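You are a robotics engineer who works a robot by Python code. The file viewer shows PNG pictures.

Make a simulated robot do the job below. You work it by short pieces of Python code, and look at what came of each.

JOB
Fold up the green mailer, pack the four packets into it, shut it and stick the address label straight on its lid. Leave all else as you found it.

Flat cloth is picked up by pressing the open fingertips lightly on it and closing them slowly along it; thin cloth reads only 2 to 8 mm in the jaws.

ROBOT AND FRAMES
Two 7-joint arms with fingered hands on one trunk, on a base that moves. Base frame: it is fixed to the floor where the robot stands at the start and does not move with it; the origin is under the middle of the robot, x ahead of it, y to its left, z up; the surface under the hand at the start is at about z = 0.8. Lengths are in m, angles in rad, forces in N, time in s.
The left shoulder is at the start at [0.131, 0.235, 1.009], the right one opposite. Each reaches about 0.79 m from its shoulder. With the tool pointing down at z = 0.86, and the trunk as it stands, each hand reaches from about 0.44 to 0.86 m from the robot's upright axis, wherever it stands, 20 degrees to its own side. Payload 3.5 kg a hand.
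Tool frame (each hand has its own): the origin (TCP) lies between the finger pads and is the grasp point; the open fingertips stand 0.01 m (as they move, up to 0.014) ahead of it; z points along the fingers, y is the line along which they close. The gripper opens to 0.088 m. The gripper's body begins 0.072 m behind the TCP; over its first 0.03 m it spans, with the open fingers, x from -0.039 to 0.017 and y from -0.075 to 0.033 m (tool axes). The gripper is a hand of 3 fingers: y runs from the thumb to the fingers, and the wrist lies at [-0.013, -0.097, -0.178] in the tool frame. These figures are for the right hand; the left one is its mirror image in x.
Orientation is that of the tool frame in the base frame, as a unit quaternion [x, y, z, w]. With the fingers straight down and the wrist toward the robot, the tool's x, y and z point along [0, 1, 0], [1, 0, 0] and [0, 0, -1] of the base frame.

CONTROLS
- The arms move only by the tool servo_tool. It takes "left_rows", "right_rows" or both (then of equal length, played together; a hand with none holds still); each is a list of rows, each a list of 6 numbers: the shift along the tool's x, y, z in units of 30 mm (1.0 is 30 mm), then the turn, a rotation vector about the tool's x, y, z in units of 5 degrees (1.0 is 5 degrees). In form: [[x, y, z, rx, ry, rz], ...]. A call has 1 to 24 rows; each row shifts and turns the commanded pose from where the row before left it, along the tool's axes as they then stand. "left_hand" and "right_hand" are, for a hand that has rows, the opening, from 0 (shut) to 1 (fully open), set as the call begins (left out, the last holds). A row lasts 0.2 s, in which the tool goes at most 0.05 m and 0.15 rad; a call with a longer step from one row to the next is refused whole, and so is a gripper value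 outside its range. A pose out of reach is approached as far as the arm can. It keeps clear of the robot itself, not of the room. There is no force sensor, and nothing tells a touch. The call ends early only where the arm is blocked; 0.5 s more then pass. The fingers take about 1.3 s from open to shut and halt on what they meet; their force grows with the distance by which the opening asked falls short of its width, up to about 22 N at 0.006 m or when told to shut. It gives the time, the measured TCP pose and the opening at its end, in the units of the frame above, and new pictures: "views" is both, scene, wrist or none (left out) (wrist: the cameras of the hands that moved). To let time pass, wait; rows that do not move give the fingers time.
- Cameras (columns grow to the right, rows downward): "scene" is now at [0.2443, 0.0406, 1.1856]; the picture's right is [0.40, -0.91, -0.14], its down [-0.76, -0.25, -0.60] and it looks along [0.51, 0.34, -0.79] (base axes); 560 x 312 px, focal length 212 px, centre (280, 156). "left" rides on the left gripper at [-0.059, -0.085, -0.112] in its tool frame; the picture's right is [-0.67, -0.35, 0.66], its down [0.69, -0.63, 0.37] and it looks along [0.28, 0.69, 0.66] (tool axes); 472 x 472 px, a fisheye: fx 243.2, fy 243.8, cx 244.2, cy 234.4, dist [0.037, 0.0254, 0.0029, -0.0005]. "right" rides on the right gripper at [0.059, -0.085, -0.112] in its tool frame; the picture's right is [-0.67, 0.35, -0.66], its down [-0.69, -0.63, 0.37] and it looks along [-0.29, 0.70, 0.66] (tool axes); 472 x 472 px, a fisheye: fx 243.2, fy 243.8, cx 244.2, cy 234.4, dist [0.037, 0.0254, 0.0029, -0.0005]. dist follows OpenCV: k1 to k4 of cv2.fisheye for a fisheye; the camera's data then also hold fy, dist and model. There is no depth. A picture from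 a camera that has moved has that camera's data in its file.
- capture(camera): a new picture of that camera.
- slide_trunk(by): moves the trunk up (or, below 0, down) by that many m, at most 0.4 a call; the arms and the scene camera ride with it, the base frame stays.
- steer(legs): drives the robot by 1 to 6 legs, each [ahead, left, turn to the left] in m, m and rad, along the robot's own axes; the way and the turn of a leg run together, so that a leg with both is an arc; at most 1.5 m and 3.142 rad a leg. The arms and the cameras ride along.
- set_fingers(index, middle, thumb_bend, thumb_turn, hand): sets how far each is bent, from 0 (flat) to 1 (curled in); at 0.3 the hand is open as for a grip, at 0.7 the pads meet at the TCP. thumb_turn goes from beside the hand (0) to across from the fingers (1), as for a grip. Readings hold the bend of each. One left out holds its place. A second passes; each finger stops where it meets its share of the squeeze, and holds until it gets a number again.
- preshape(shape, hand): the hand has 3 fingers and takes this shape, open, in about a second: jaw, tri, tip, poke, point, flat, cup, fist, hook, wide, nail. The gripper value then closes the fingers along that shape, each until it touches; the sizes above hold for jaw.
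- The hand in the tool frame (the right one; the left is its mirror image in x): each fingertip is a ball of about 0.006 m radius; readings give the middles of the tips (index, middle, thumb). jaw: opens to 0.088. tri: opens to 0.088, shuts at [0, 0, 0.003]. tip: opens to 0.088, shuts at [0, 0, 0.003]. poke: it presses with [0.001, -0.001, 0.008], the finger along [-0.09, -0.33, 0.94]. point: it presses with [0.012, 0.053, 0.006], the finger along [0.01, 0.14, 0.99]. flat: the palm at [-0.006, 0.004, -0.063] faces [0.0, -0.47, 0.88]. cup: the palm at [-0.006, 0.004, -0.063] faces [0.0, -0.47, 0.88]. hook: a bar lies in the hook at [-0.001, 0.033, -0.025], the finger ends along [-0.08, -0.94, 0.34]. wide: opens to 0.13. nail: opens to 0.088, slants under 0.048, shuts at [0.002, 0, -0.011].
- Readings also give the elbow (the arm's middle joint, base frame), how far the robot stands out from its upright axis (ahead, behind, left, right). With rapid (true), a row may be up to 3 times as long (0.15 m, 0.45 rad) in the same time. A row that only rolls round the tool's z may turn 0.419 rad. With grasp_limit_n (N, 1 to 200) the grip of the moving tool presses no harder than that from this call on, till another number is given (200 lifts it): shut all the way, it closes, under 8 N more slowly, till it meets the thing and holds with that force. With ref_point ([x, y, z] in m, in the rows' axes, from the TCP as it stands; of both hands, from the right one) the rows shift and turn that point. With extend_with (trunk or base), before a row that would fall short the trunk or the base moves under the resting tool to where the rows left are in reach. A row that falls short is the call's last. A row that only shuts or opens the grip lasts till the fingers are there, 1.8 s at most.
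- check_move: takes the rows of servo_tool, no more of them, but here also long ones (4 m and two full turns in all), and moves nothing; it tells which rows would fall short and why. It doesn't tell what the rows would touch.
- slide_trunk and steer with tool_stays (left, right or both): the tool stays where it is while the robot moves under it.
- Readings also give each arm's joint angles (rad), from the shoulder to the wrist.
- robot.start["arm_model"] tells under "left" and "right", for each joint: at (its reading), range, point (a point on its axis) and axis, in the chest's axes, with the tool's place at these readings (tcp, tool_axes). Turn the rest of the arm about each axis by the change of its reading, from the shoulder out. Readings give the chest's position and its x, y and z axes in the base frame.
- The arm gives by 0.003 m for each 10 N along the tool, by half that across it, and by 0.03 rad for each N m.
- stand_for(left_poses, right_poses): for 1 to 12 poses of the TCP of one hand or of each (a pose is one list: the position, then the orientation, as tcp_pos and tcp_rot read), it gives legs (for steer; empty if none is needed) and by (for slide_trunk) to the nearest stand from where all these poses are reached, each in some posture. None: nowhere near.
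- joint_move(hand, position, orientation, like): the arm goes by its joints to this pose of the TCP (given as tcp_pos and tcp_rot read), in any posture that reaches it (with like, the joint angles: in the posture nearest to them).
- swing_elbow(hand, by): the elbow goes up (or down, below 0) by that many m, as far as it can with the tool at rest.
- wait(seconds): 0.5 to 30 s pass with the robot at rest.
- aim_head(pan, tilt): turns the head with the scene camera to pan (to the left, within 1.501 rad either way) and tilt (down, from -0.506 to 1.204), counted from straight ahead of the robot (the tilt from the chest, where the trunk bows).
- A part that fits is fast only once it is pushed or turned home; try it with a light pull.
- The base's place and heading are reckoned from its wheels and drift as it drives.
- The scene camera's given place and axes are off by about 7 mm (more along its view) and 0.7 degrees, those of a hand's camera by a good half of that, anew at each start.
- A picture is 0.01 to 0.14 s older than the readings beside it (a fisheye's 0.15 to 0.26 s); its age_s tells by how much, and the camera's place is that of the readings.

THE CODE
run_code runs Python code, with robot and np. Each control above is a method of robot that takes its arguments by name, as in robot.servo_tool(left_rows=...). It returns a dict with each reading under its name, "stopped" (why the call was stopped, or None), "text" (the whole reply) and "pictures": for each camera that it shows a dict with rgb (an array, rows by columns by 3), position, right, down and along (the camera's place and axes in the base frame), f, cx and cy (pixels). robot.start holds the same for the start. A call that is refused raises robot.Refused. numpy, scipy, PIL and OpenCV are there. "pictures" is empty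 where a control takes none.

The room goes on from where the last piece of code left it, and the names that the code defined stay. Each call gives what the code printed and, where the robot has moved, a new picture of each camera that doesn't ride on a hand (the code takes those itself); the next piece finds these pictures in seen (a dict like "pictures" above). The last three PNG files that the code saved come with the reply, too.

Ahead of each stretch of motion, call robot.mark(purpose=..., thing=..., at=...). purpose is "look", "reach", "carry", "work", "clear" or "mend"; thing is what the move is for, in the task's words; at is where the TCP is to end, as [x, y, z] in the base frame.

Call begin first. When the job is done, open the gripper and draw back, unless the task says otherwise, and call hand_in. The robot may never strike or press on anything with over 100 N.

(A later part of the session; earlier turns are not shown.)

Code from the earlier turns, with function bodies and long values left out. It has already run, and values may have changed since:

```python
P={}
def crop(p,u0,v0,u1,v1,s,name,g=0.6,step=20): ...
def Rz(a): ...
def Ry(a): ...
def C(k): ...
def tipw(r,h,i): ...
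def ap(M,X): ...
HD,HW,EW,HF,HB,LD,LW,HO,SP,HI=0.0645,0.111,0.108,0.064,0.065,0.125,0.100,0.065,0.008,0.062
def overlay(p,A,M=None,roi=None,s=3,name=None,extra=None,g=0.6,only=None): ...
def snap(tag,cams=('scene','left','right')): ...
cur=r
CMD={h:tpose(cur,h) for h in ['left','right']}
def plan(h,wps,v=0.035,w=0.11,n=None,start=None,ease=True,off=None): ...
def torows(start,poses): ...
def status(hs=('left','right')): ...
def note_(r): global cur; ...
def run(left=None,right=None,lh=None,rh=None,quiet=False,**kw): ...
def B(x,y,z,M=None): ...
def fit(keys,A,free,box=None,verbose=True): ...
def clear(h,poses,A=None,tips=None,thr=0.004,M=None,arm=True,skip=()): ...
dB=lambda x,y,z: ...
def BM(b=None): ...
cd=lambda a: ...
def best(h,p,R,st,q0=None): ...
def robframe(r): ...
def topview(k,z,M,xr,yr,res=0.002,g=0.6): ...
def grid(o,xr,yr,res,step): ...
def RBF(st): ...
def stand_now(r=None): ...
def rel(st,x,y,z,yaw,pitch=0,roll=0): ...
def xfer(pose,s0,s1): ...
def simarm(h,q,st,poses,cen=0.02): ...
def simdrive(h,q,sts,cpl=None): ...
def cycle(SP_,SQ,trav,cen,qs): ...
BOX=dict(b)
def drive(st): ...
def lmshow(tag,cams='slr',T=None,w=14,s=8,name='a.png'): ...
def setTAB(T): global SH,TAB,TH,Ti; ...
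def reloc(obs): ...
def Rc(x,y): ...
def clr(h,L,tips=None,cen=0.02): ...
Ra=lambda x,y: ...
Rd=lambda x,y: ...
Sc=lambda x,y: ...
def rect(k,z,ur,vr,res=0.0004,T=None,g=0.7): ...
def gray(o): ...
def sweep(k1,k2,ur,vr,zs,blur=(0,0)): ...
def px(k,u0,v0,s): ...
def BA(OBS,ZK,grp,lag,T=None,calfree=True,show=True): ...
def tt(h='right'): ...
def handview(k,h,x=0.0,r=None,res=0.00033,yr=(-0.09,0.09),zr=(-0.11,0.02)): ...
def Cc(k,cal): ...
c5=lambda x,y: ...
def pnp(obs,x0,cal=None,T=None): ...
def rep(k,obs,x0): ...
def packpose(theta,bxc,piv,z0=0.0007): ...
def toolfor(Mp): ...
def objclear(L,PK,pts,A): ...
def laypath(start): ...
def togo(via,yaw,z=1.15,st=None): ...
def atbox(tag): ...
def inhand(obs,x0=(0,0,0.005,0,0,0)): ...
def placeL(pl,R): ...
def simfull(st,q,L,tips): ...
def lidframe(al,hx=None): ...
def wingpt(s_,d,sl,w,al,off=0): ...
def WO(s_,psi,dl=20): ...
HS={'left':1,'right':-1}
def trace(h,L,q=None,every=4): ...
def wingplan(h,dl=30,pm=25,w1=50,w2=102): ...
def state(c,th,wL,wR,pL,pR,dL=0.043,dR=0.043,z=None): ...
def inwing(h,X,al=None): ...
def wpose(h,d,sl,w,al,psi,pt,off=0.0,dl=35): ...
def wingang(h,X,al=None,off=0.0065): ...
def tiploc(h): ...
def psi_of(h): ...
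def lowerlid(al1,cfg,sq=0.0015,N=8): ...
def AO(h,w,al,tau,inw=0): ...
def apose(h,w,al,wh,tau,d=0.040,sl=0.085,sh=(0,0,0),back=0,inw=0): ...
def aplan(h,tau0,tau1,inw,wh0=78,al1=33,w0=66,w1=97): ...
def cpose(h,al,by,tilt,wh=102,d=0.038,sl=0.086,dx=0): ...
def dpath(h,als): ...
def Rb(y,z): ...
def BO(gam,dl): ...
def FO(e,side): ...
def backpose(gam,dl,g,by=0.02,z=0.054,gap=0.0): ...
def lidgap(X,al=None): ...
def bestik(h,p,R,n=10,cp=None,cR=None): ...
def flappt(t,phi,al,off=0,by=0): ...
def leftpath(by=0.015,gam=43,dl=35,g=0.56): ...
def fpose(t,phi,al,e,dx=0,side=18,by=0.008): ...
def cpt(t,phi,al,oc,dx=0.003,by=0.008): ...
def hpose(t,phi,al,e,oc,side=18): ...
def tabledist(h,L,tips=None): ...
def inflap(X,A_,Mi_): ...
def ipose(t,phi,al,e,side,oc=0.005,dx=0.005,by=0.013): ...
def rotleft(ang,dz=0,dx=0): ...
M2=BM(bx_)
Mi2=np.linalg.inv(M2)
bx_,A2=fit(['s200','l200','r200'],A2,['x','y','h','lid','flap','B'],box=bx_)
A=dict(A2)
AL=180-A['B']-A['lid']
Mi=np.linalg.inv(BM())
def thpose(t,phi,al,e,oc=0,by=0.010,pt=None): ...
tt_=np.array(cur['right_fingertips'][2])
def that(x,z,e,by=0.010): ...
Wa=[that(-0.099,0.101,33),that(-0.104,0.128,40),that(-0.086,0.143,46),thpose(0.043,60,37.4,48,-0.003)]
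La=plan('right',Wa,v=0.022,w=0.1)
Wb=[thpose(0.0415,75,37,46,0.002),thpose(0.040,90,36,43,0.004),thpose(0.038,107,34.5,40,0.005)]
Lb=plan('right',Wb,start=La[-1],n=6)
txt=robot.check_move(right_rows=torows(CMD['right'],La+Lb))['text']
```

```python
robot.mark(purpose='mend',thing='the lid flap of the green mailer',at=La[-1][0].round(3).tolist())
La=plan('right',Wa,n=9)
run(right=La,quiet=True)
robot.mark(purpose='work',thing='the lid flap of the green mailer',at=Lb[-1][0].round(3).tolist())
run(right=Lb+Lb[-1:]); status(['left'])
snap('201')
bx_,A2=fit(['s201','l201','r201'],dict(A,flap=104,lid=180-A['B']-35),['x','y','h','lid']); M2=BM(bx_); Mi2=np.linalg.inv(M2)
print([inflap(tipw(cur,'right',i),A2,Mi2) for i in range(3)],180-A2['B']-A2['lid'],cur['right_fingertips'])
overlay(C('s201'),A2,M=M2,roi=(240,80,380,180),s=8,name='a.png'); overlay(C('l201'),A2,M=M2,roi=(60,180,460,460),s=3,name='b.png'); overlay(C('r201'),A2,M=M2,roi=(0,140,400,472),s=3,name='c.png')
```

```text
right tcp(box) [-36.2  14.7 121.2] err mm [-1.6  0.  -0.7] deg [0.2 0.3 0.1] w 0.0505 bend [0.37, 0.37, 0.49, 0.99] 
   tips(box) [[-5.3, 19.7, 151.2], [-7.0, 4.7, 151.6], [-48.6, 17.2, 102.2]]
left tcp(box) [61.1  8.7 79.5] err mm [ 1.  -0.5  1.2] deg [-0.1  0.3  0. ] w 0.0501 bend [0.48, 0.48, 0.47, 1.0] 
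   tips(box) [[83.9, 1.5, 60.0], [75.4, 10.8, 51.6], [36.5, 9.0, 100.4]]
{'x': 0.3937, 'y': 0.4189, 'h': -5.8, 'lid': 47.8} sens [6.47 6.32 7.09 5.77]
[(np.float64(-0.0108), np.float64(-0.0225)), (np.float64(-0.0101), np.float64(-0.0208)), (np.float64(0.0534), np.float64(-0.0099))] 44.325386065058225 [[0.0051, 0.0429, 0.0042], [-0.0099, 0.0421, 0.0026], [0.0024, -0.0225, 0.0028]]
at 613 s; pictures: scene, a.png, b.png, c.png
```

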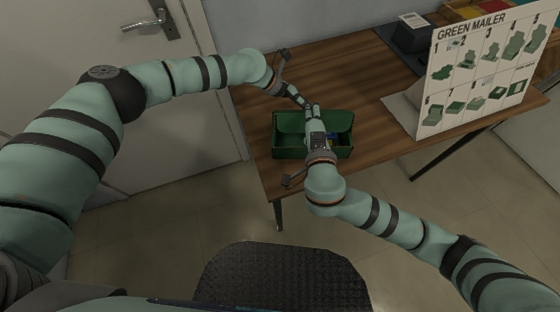

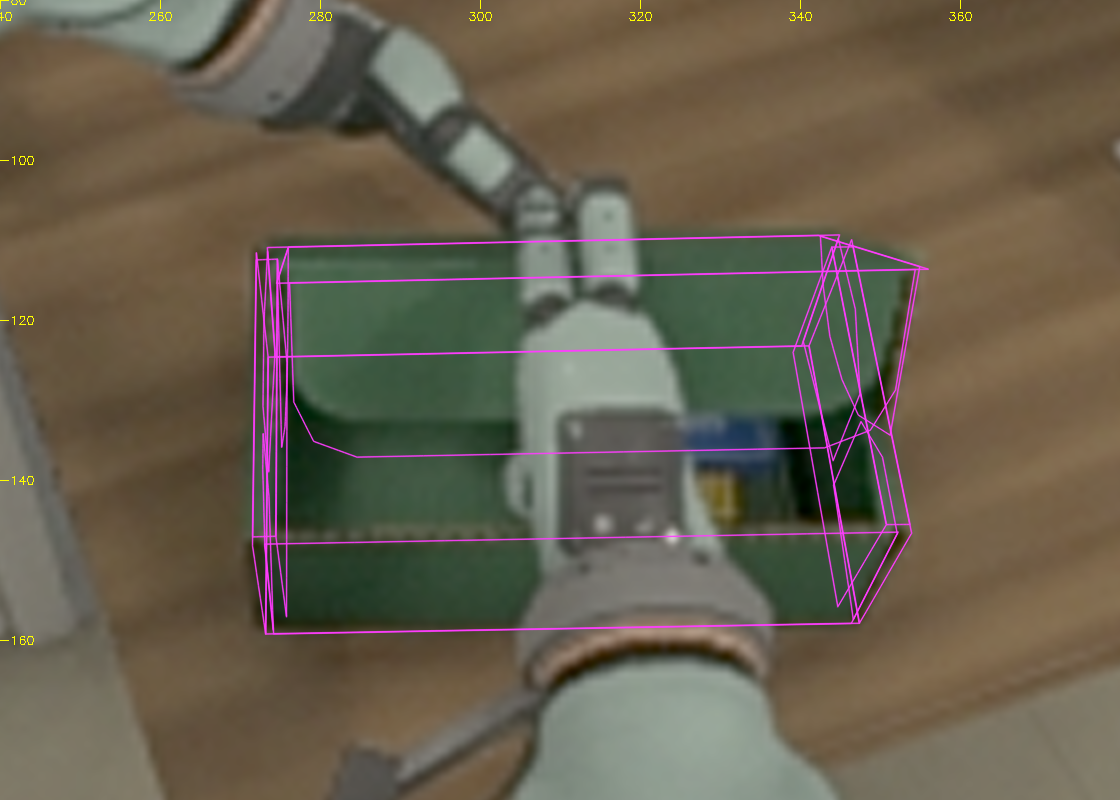

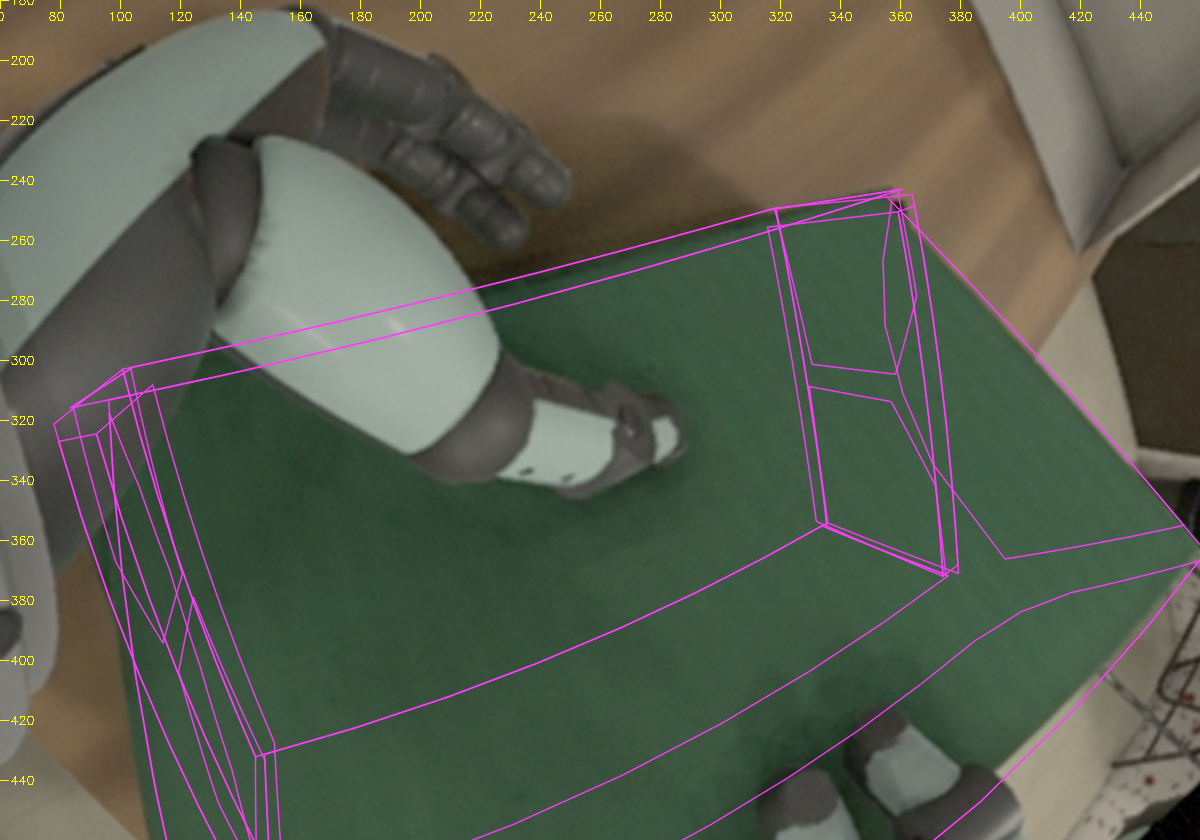

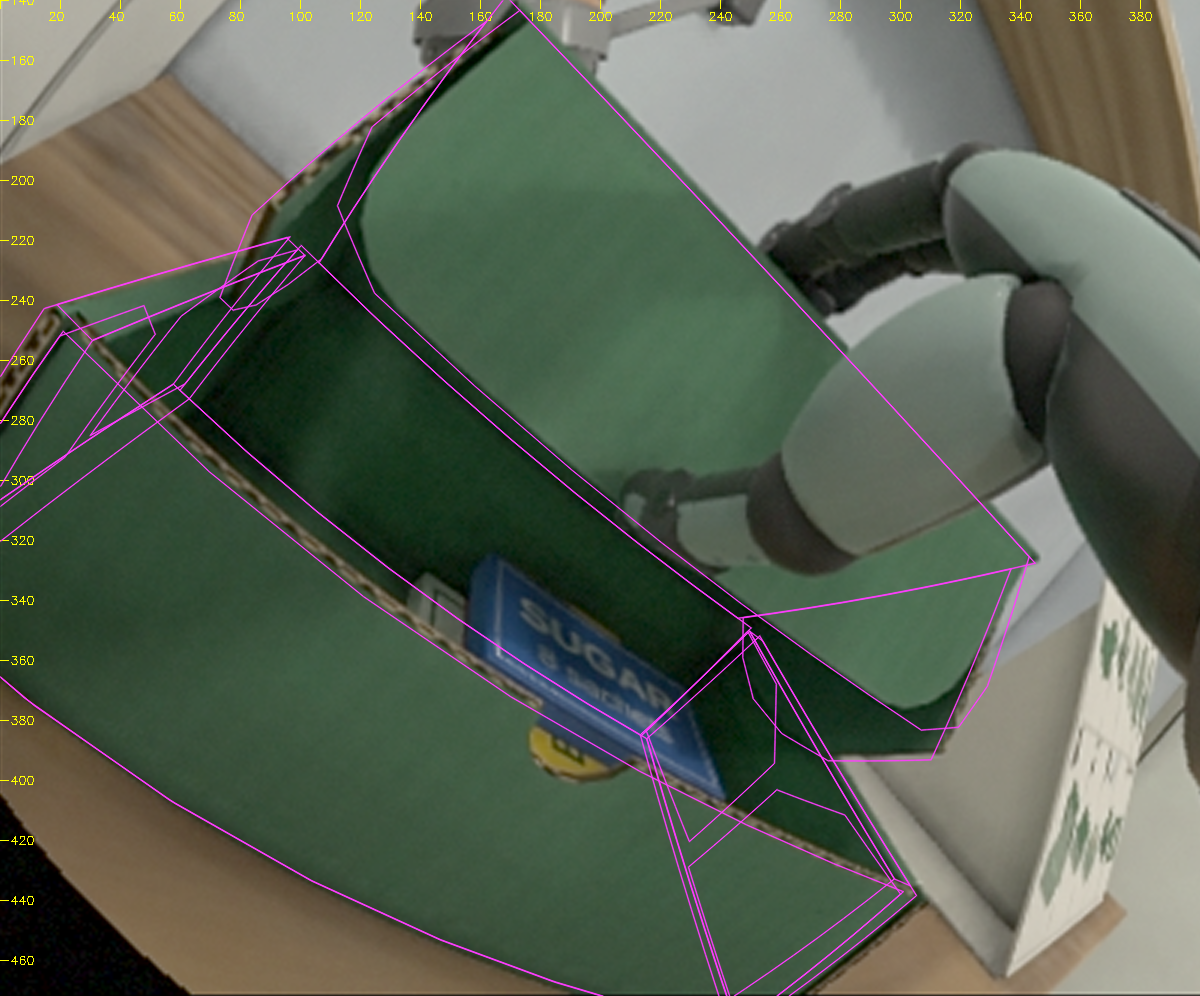

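```python
bx_,A2=fit(['s201','l201','r201'],dict(A2,flap=118),['x','y','h','lid','B','ry','z'],box=bx_); M2=BM(bx_); Mi2=np.linalg.inv(M2)
for ph in (110,115,120,125):
    print(ph,inflap(tipw(cur,'right',2),dict(A2,flap=ph),Mi2))
al=180-A2['B']-A2['lid']; print(al)
H,el,ni=lidframe(al,HD+HB*cd(A2['B']))
for h in HS:
    print(h,[((ap(Mi2,tipw(cur,h,i))*1000).round(1).tolist(),round((ap(Mi2,tipw(cur,h,i))-H)@el,4),round(-(ap(Mi2,tipw(cur,h,i))-H)@ni,4)) for i in range(3)])
overlay(C('s201'),A2,M=M2,roi=(240,80,380,180),s=8,name='a.png'); overlay(C('l201'),A2,M=M2,roi=(60,180,472,472),s=3,name='b.png'); overlay(C('r201'),A2,M=M2,roi=(0,120,400,472),s=3,name='c.png')
```

```text
{'x': 0.3928, 'y': 0.4187, 'h': -6.5, 'lid': 46.1, 'B': 88.7, 'ry': 2.0, 'z': 0.8003} sens [6.68 6.19 7.07 5.17 6.7  8.43 6.79]
110 (np.float64(0.0564), np.float64(-0.0026))
115 (np.float64(0.0564), np.float64(0.0023))
120 (np.float64(0.056), np.float64(0.0072))
125 (np.float64(0.0552), np.float64(0.012))
45.18601650419978
left [([90.1, -0.1, 65.0], np.float64(-0.0178), np.float64(0.0164)), ([81.9, 9.1, 56.3], np.float64(-0.0182), np.float64(0.0045)), ([41.3, 7.3, 103.7], np.float64(0.044), np.float64(0.0091))]
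right [([-2.2, 17.9, 153.0], np.float64(0.1097), np.float64(0.013)), ([-3.9, 2.9, 153.3], np.float64(0.1111), np.float64(0.012)), ([-43.8, 15.2, 102.5], np.float64(0.1032), np.float64(-0.0521))]
at 613 s; pictures: a.png, b.png, c.png
```

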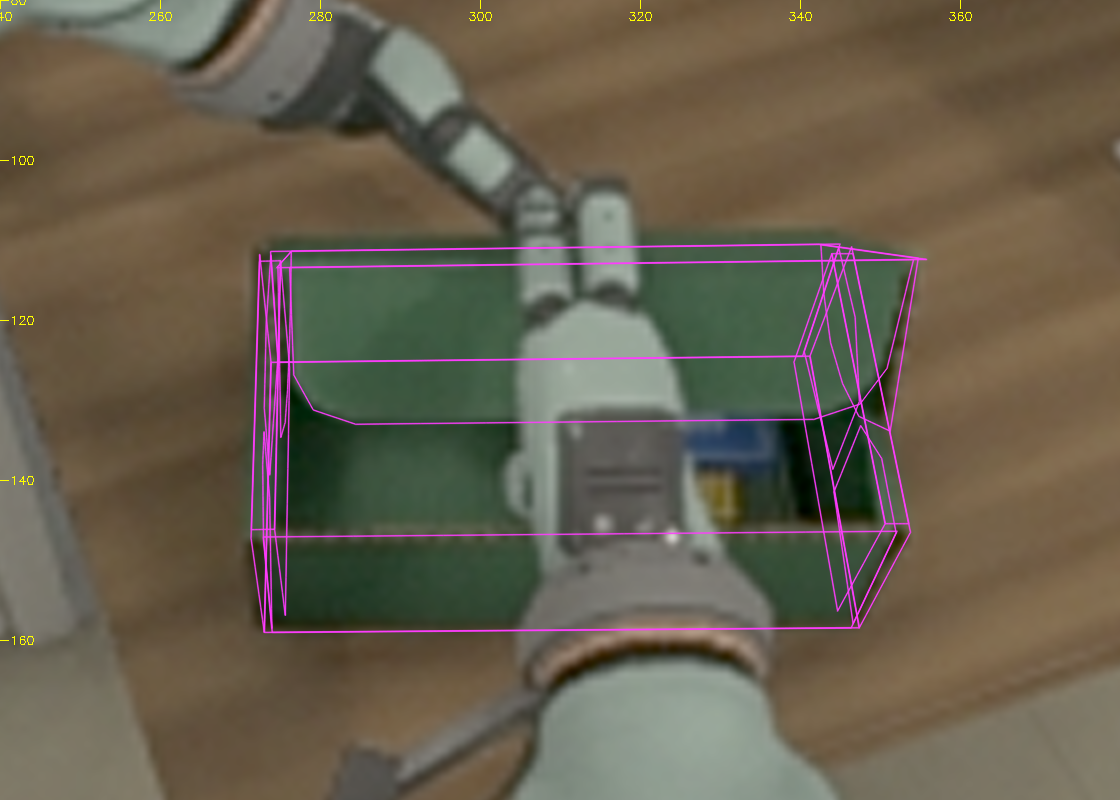

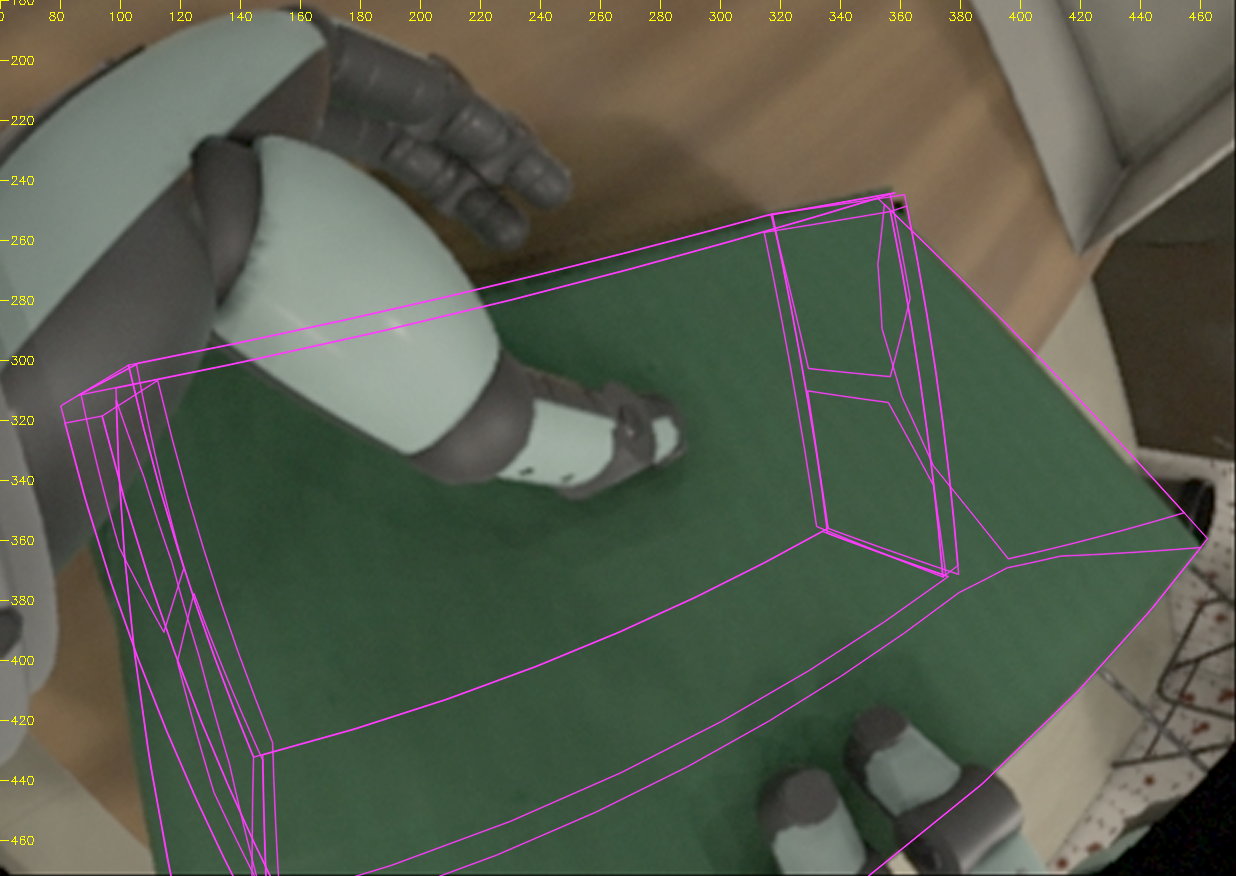

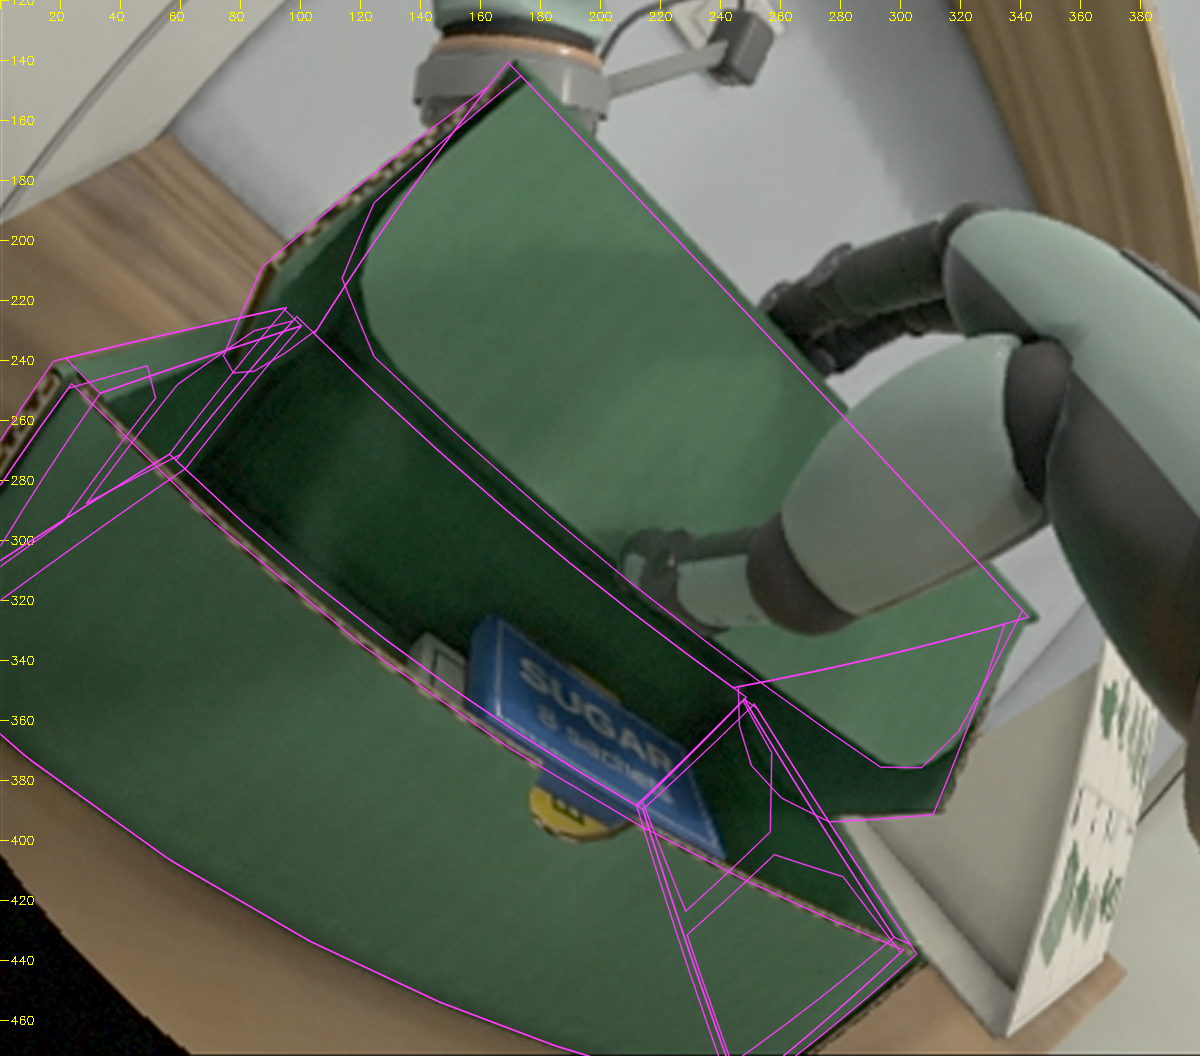

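```python
robot.mark(purpose='work',thing='the lid of the green mailer',at=CMD['right'][0].round(3).tolist())
note_(robot.set_fingers(index=0.57,middle=0.57,hand='right')); status()
snap('202')
def measure(tag,A0,b0,free=('x','y','h','lid')):
    bx_,A2=fit([c+tag for c in 'slr'],A0,list(free),box=b0); M2=BM(bx_); Mi2=np.linalg.inv(M2)
    al=180-A2['B']-A2['lid']; H,el,ni=lidframe(al,HD+HB*cd(A2['B']))
    q=ap(Mi2,tipw(cur,'right',2))-H-el*LD; r_=np.hypot(q@el,q@ni); ph=np.degrees(np.arctan2(q@ni,q@el)+np.arcsin(0.0075/r_))
    print('alpha',round(al,1),'flap by thumb',round(ph,1),'t',round(np.sqrt(r_**2-0.0075**2),4))
    for h in HS: print(h,[((ap(Mi2,tipw(cur,h,i))*1000).round(1).tolist(),round(float((ap(Mi2,tipw(cur,h,i))-H)@el),4),round(float(-(ap(Mi2,tipw(cur,h,i))-H)@ni),4)) for i in range(3)])
    return bx_,A2,ph
bx_,A2,ph=measure('202',dict(A2,flap=120,lid=180-A2['B']-37),dict(bx_,ry=0,z=0.802)); A2['flap']=ph; M2=BM(bx_)
overlay(C('s202'),A2,M=M2,roi=(240,80,380,180),s=8,name='a.png'); overlay(C('l202'),A2,M=M2,roi=(60,180,472,472),s=3,name='b.png'); overlay(C('r202'),A2,M=M2,roi=(0,120,400,472),s=3,name='c.png')
```

```text
left tcp(box) [59.3  8.6 77.6] err mm [-0.8 -0.6 -0.7] deg [-0. -0.  0.] w 0.048 bend [0.48, 0.48, 0.48, 1.0] 
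   tips(box) [[82.2, 1.4, 58.3], [73.8, 10.7, 49.8], [33.7, 12.0, 95.6]]
right tcp(box) [-36.   15.  120.9] err mm [-1.4  0.3 -1. ] deg [0.  0.1 0.1] w 0.0303 bend [0.58, 0.58, 0.54, 0.98] 
   tips(box) [[-21.4, 19.9, 133.9], [-21.7, 5.7, 133.8], [-50.4, 18.6, 99.4]]
{'x': 0.3944, 'y': 0.4201, 'h': -6.6, 'lid': 54.7} sens [5.95 6.31 6.65 6.16]
alpha 36.5 flap by thumb 124.5 t 0.0413
left [([89.2, -1.5, 58.3], -0.0233, 0.0076), ([80.7, 7.7, 49.8], -0.0215, -0.0042), ([40.6, 8.8, 95.6], 0.0379, 0.0087)]
right [([-14.5, 16.4, 133.9], 0.105, 0.0066), ([-14.8, 2.2, 133.8], 0.1052, 0.0064), ([-43.5, 15.1, 99.4], 0.1078, -0.0383)]
at 614 s; pictures: scene, a.png, b.png, c.png
```

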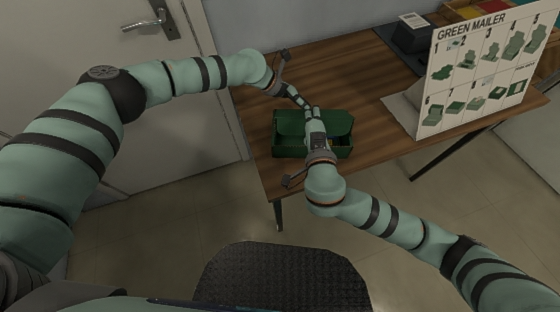

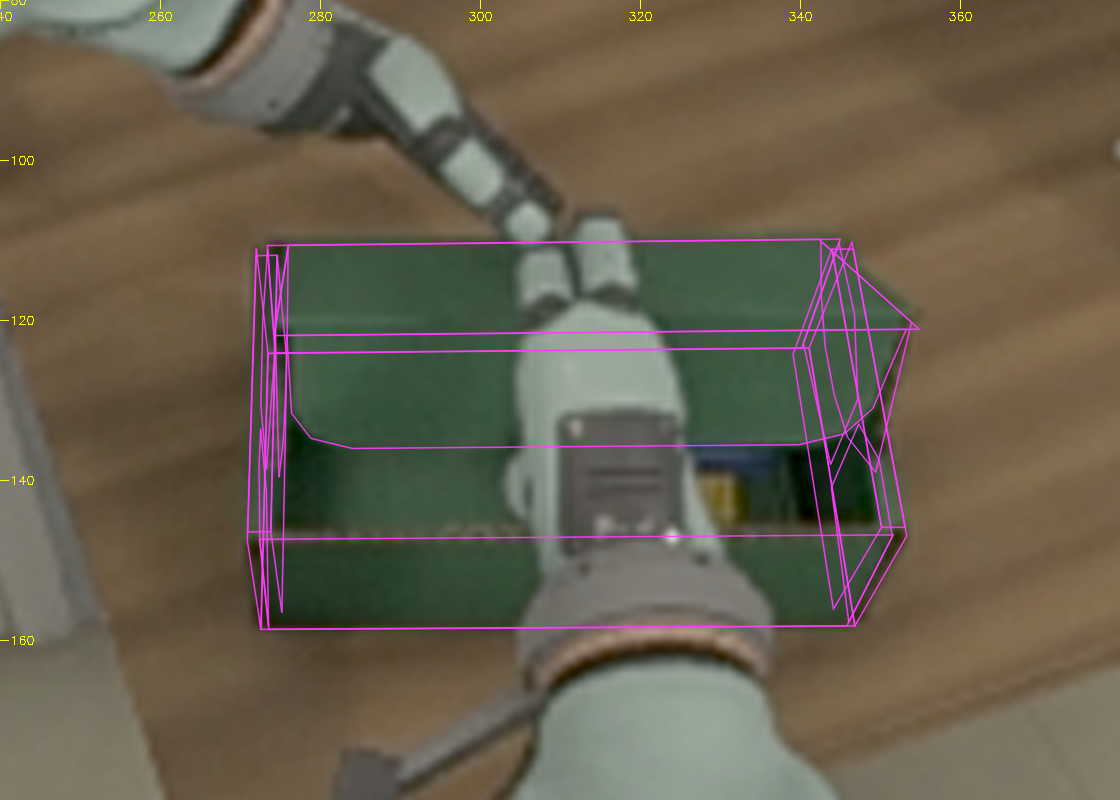

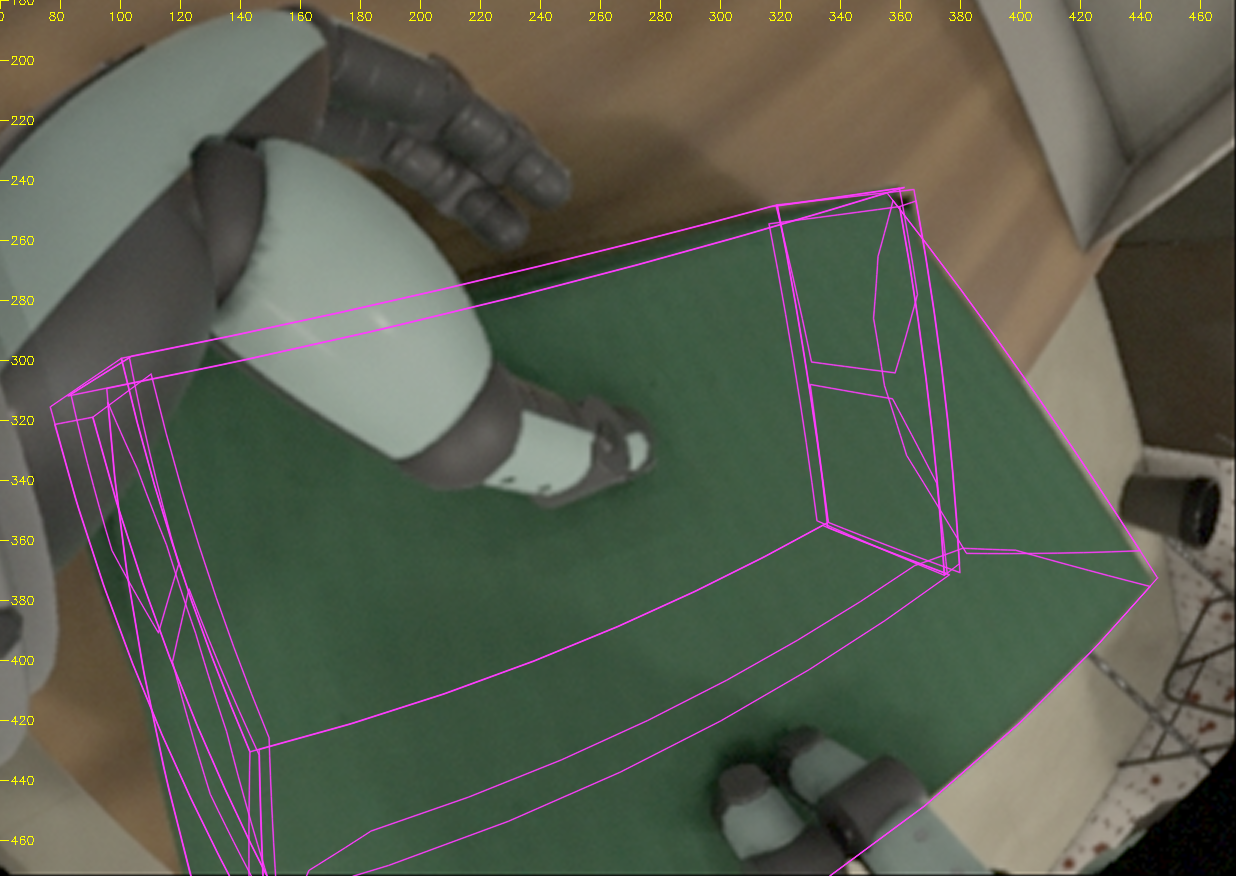

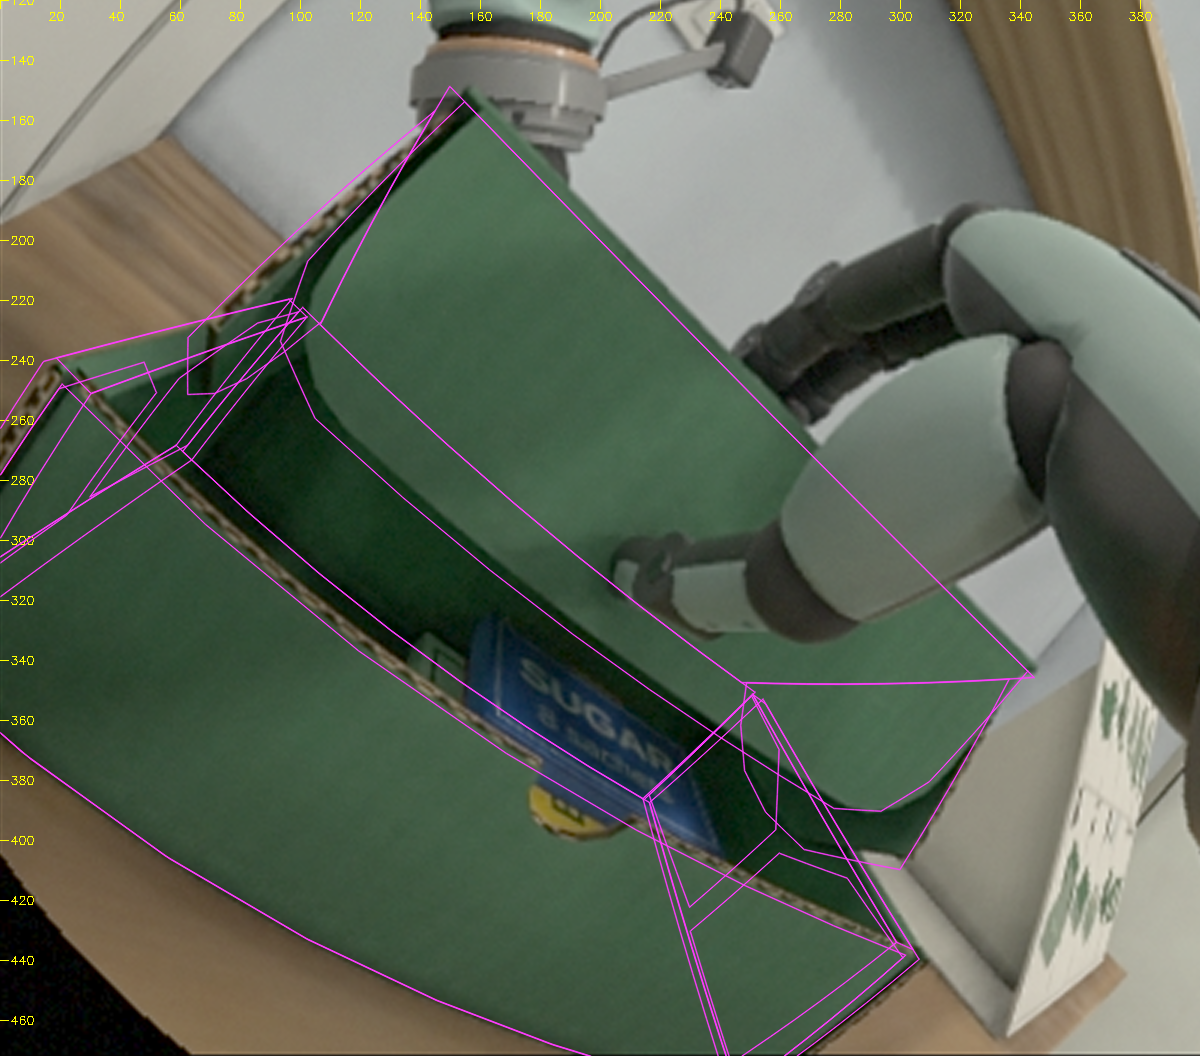

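```python
BOX.update(bx_); A=dict(A2,flap=122); AL=180-A['B']-A['lid']; Mi=np.linalg.inv(BM())
tf=(np.array(cur['right_fingertips'][0])+np.array(cur['right_fingertips'][1]))/2
def lidpose(al,e,s=0.105,off=0.0065,by=0.008):
    R=FO(e,0); H,el,ni=lidframe(al); q=H+el*s-ni*off; q[1]=by; return (B(*q)-R@tf,R)
a=lidpose(AL,40); print((ap(Mi,a[0]+a[1]@tf)*1000).round(1),(ap(Mi,CMD['right'][0]+CMD['right'][1]@tf)*1000).round(1))
tt_=np.array(cur['right_fingertips'][2])
L=plan('right',[lidpose(31,40),lidpose(26,40.5),lidpose(21,42)],n=4)
L3=plan('right',[lidpose(16,56),lidpose(10,68),lidpose(3,74),lidpose(-1.5,76)],start=L[-1],n=7)
print([(ap(Mi,p+R@tt_)*1000).round(0).tolist() for p,R in L+L3]); txt=robot.check_move(right_rows=torows(CMD['right'],L+L3))['text']; print(txt[:60])
robot.mark(purpose='work',thing='the lid of the green mailer',at=L[-1][0].round(3).tolist())
run(right=L+L[-1:])
snap('203')
bx_,A2,ph=measure('203',dict(A,flap=110,lid=180-A['B']-21),BOX); A2['flap']=ph; M2=BM(bx_)
overlay(C('s203'),A2,M=M2,roi=(240,80,380,180),s=8,name='a.png'); crop(P['r203'],0,120,400,472,3,'b.png'); overlay(C('r203'),A2,M=M2,roi=(0,120,400,472),s=3,name='c.png')
```

```text
[-14.6   8.  133.8] [-13.3   9.  134.8]
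[[-45.0, 14.0, 97.0], [-51.0, 14.0, 89.0], [-57.0, 14.0, 80.0], [-60.0, 14.0, 76.0], [-62.0, 14.0, 76.0], [-66.0, 14.0, 76.0], [-70.0, 14.0, 76.0], [-74.0, 14.0, 76.0], [-78.0, 14.0, 74.0], [-81.0, 14.0, 67.0], [-83.0, 14.0, 59.0]]
every row is in reach
right fingertips at the last pose, as 
right tcp(box) [-46.4  10.8  96.7] err mm [-1.8  0.5 -0.6] deg [0.2 0.1 0.4] w 0.0265 bend [0.58, 0.58, 0.56, 0.99] 
   tips(box) [[-31.4, 15.6, 109.2], [-31.6, 1.4, 109.0], [-60.2, 14.1, 79.2]]
{'x': 0.3932, 'y': 0.418, 'h': -6.6, 'lid': 70.3} sens [5.07 5.68 6.62 5.84]
alpha 20.9 flap by thumb 109.3 t 0.0316
left [([89.9, 0.4, 58.2], -0.0251, 0.0013), ([81.4, 9.7, 49.7], -0.0203, -0.0097), ([43.4, 7.4, 97.1], 0.0321, 0.021)]
right [([-30.4, 17.8, 109.2], 0.1054, 0.0059), ([-30.7, 3.6, 109.0], 0.1056, 0.0057), ([-59.2, 16.3, 79.2], 0.1216, -0.0323)]
at 616 s; pictures: scene, a.png, b.png, c.png
```

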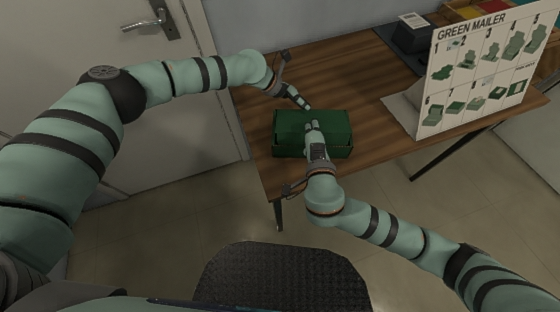

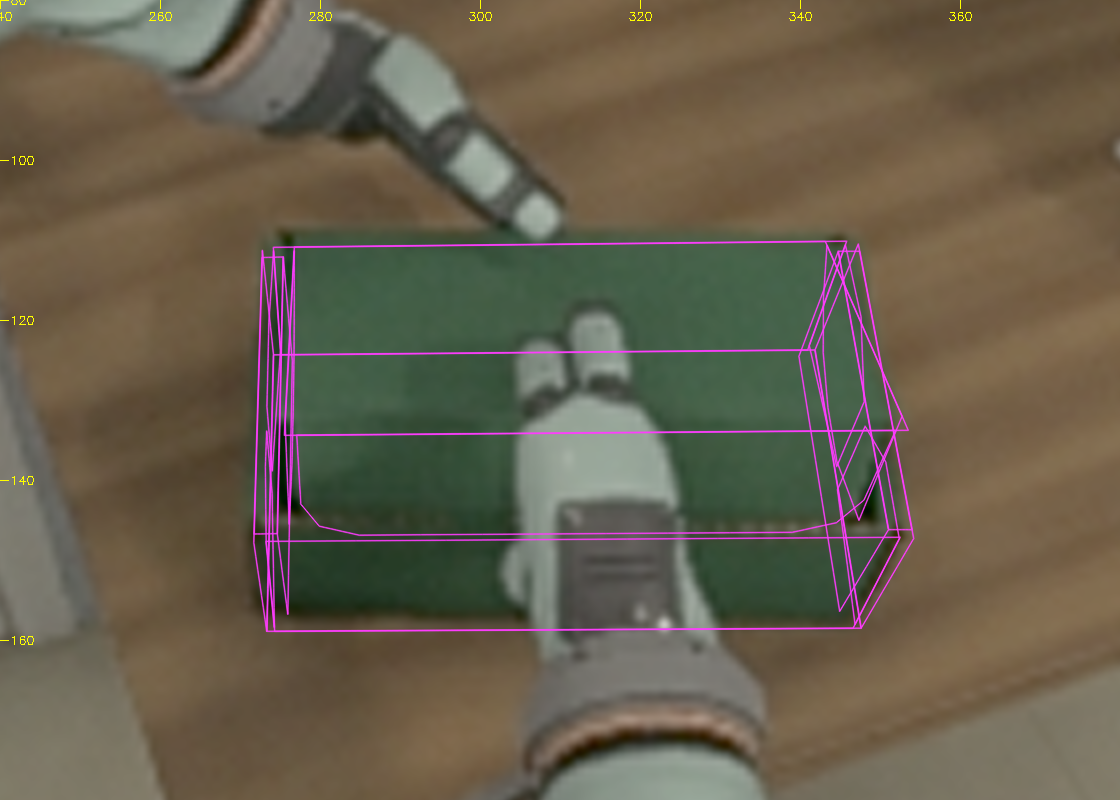

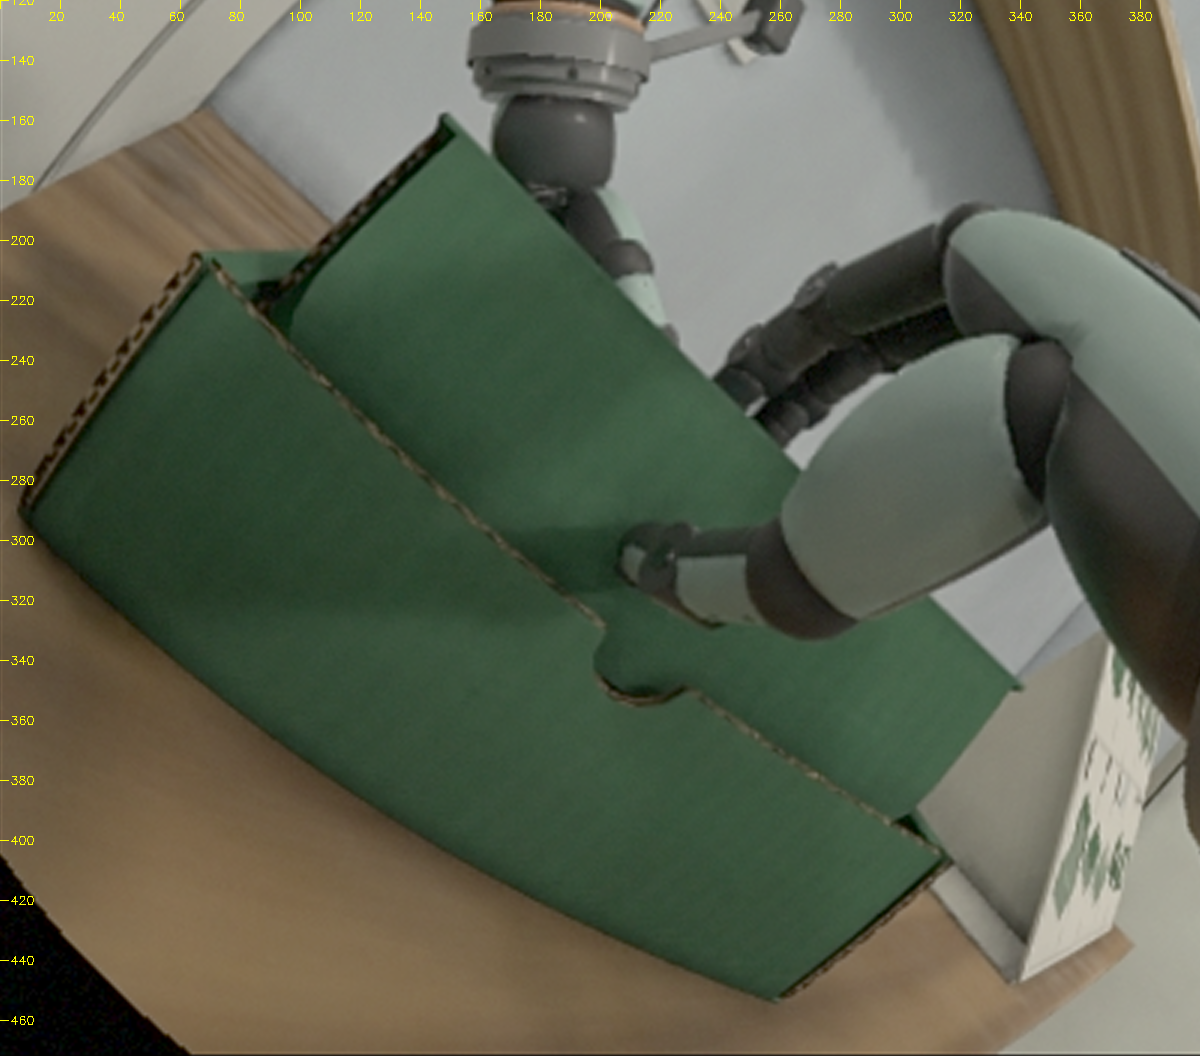

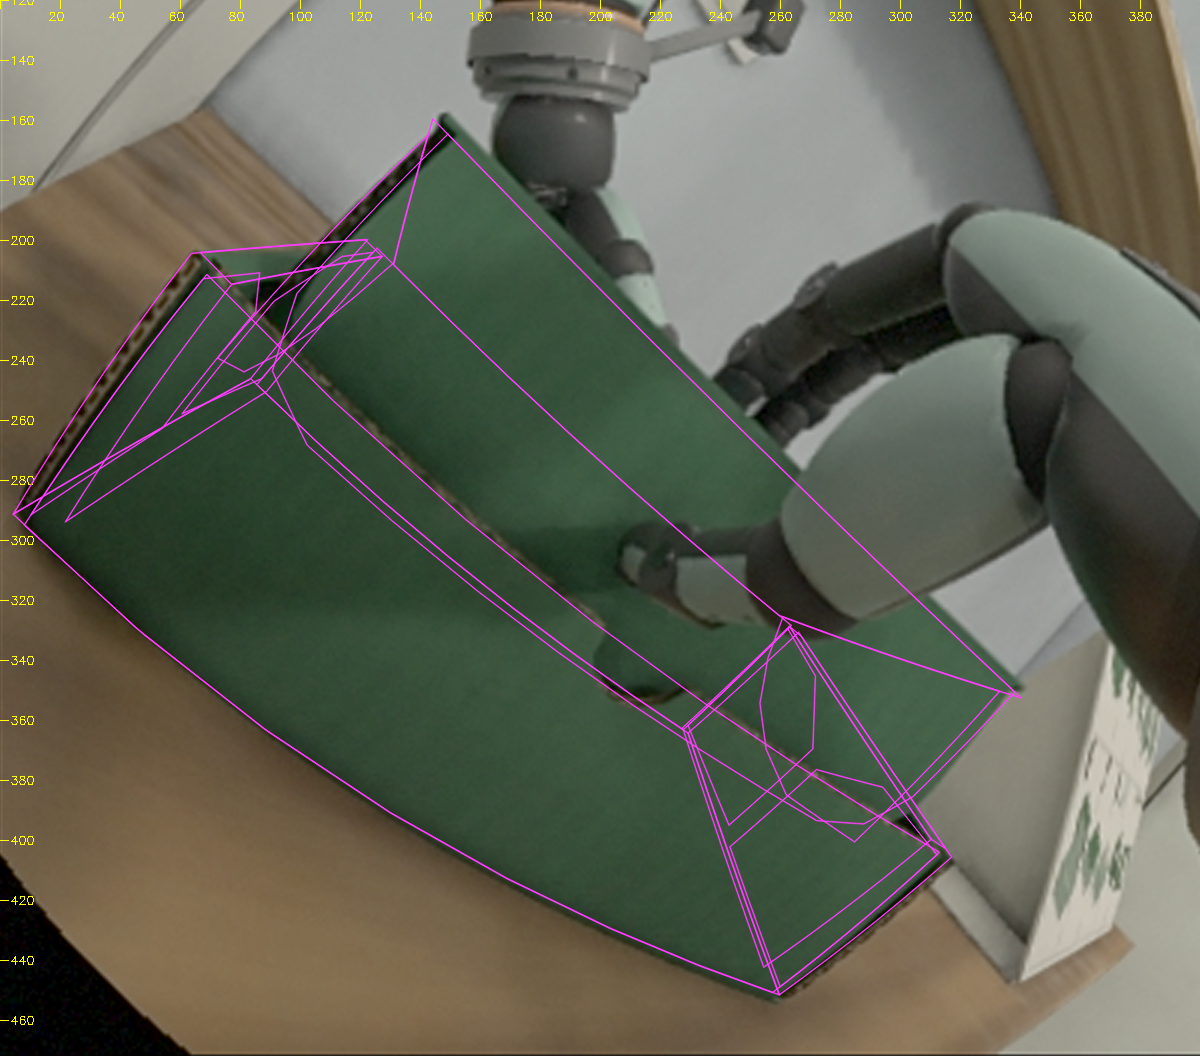

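```python
robot.mark(purpose='work',thing='the lid of the green mailer',at=L3[-1][0].round(3).tolist())
run(right=L3+L3[-1:]*2)
snap('204')
bx_,A2,ph=measure('204',dict(A2,flap=90,lid=180-A2['B']-0.5),bx_,free=('x','y','h','B')); M2=BM(bx_)
overlay(C('s204'),A2,M=M2,roi=(240,80,380,180),s=8,name='a.png'); crop(P['l204'],40,160,472,472,2.8,'b.png'); crop(P['r204'],0,120,400,472,3,'c.png')
```

```text
right tcp(box) [-59.7  10.3  67.4] err mm [-1.3  0.  -0.3] deg [ 0.  -0.1  0.5] w 0.0204 bend [0.6, 0.6, 0.57, 0.99] 
   tips(box) [[-43.1, 15.4, 69.1], [-42.8, 1.9, 69.3], [-76.5, 14.0, 60.8]]
{'x': 0.396, 'y': 0.4182, 'h': -8.5, 'B': 96.8} sens [5.24 5.13 6.26 4.07]
alpha -7.5 flap by thumb -23.5 t 0.0143
left [([87.2, 2.8, 58.2], -0.029, -0.0117), ([78.4, 11.7, 49.7], -0.0192, -0.019), ([40.5, 8.1, 97.2], 0.0121, 0.033)]
right [([-45.4, 15.5, 69.1], 0.101, 0.0164), ([-44.7, 2.1, 69.3], 0.1002, 0.0166), ([-78.8, 13.1, 60.8], 0.1352, 0.0126)]
at 617 s; pictures: scene, a.png, b.png, c.png
```

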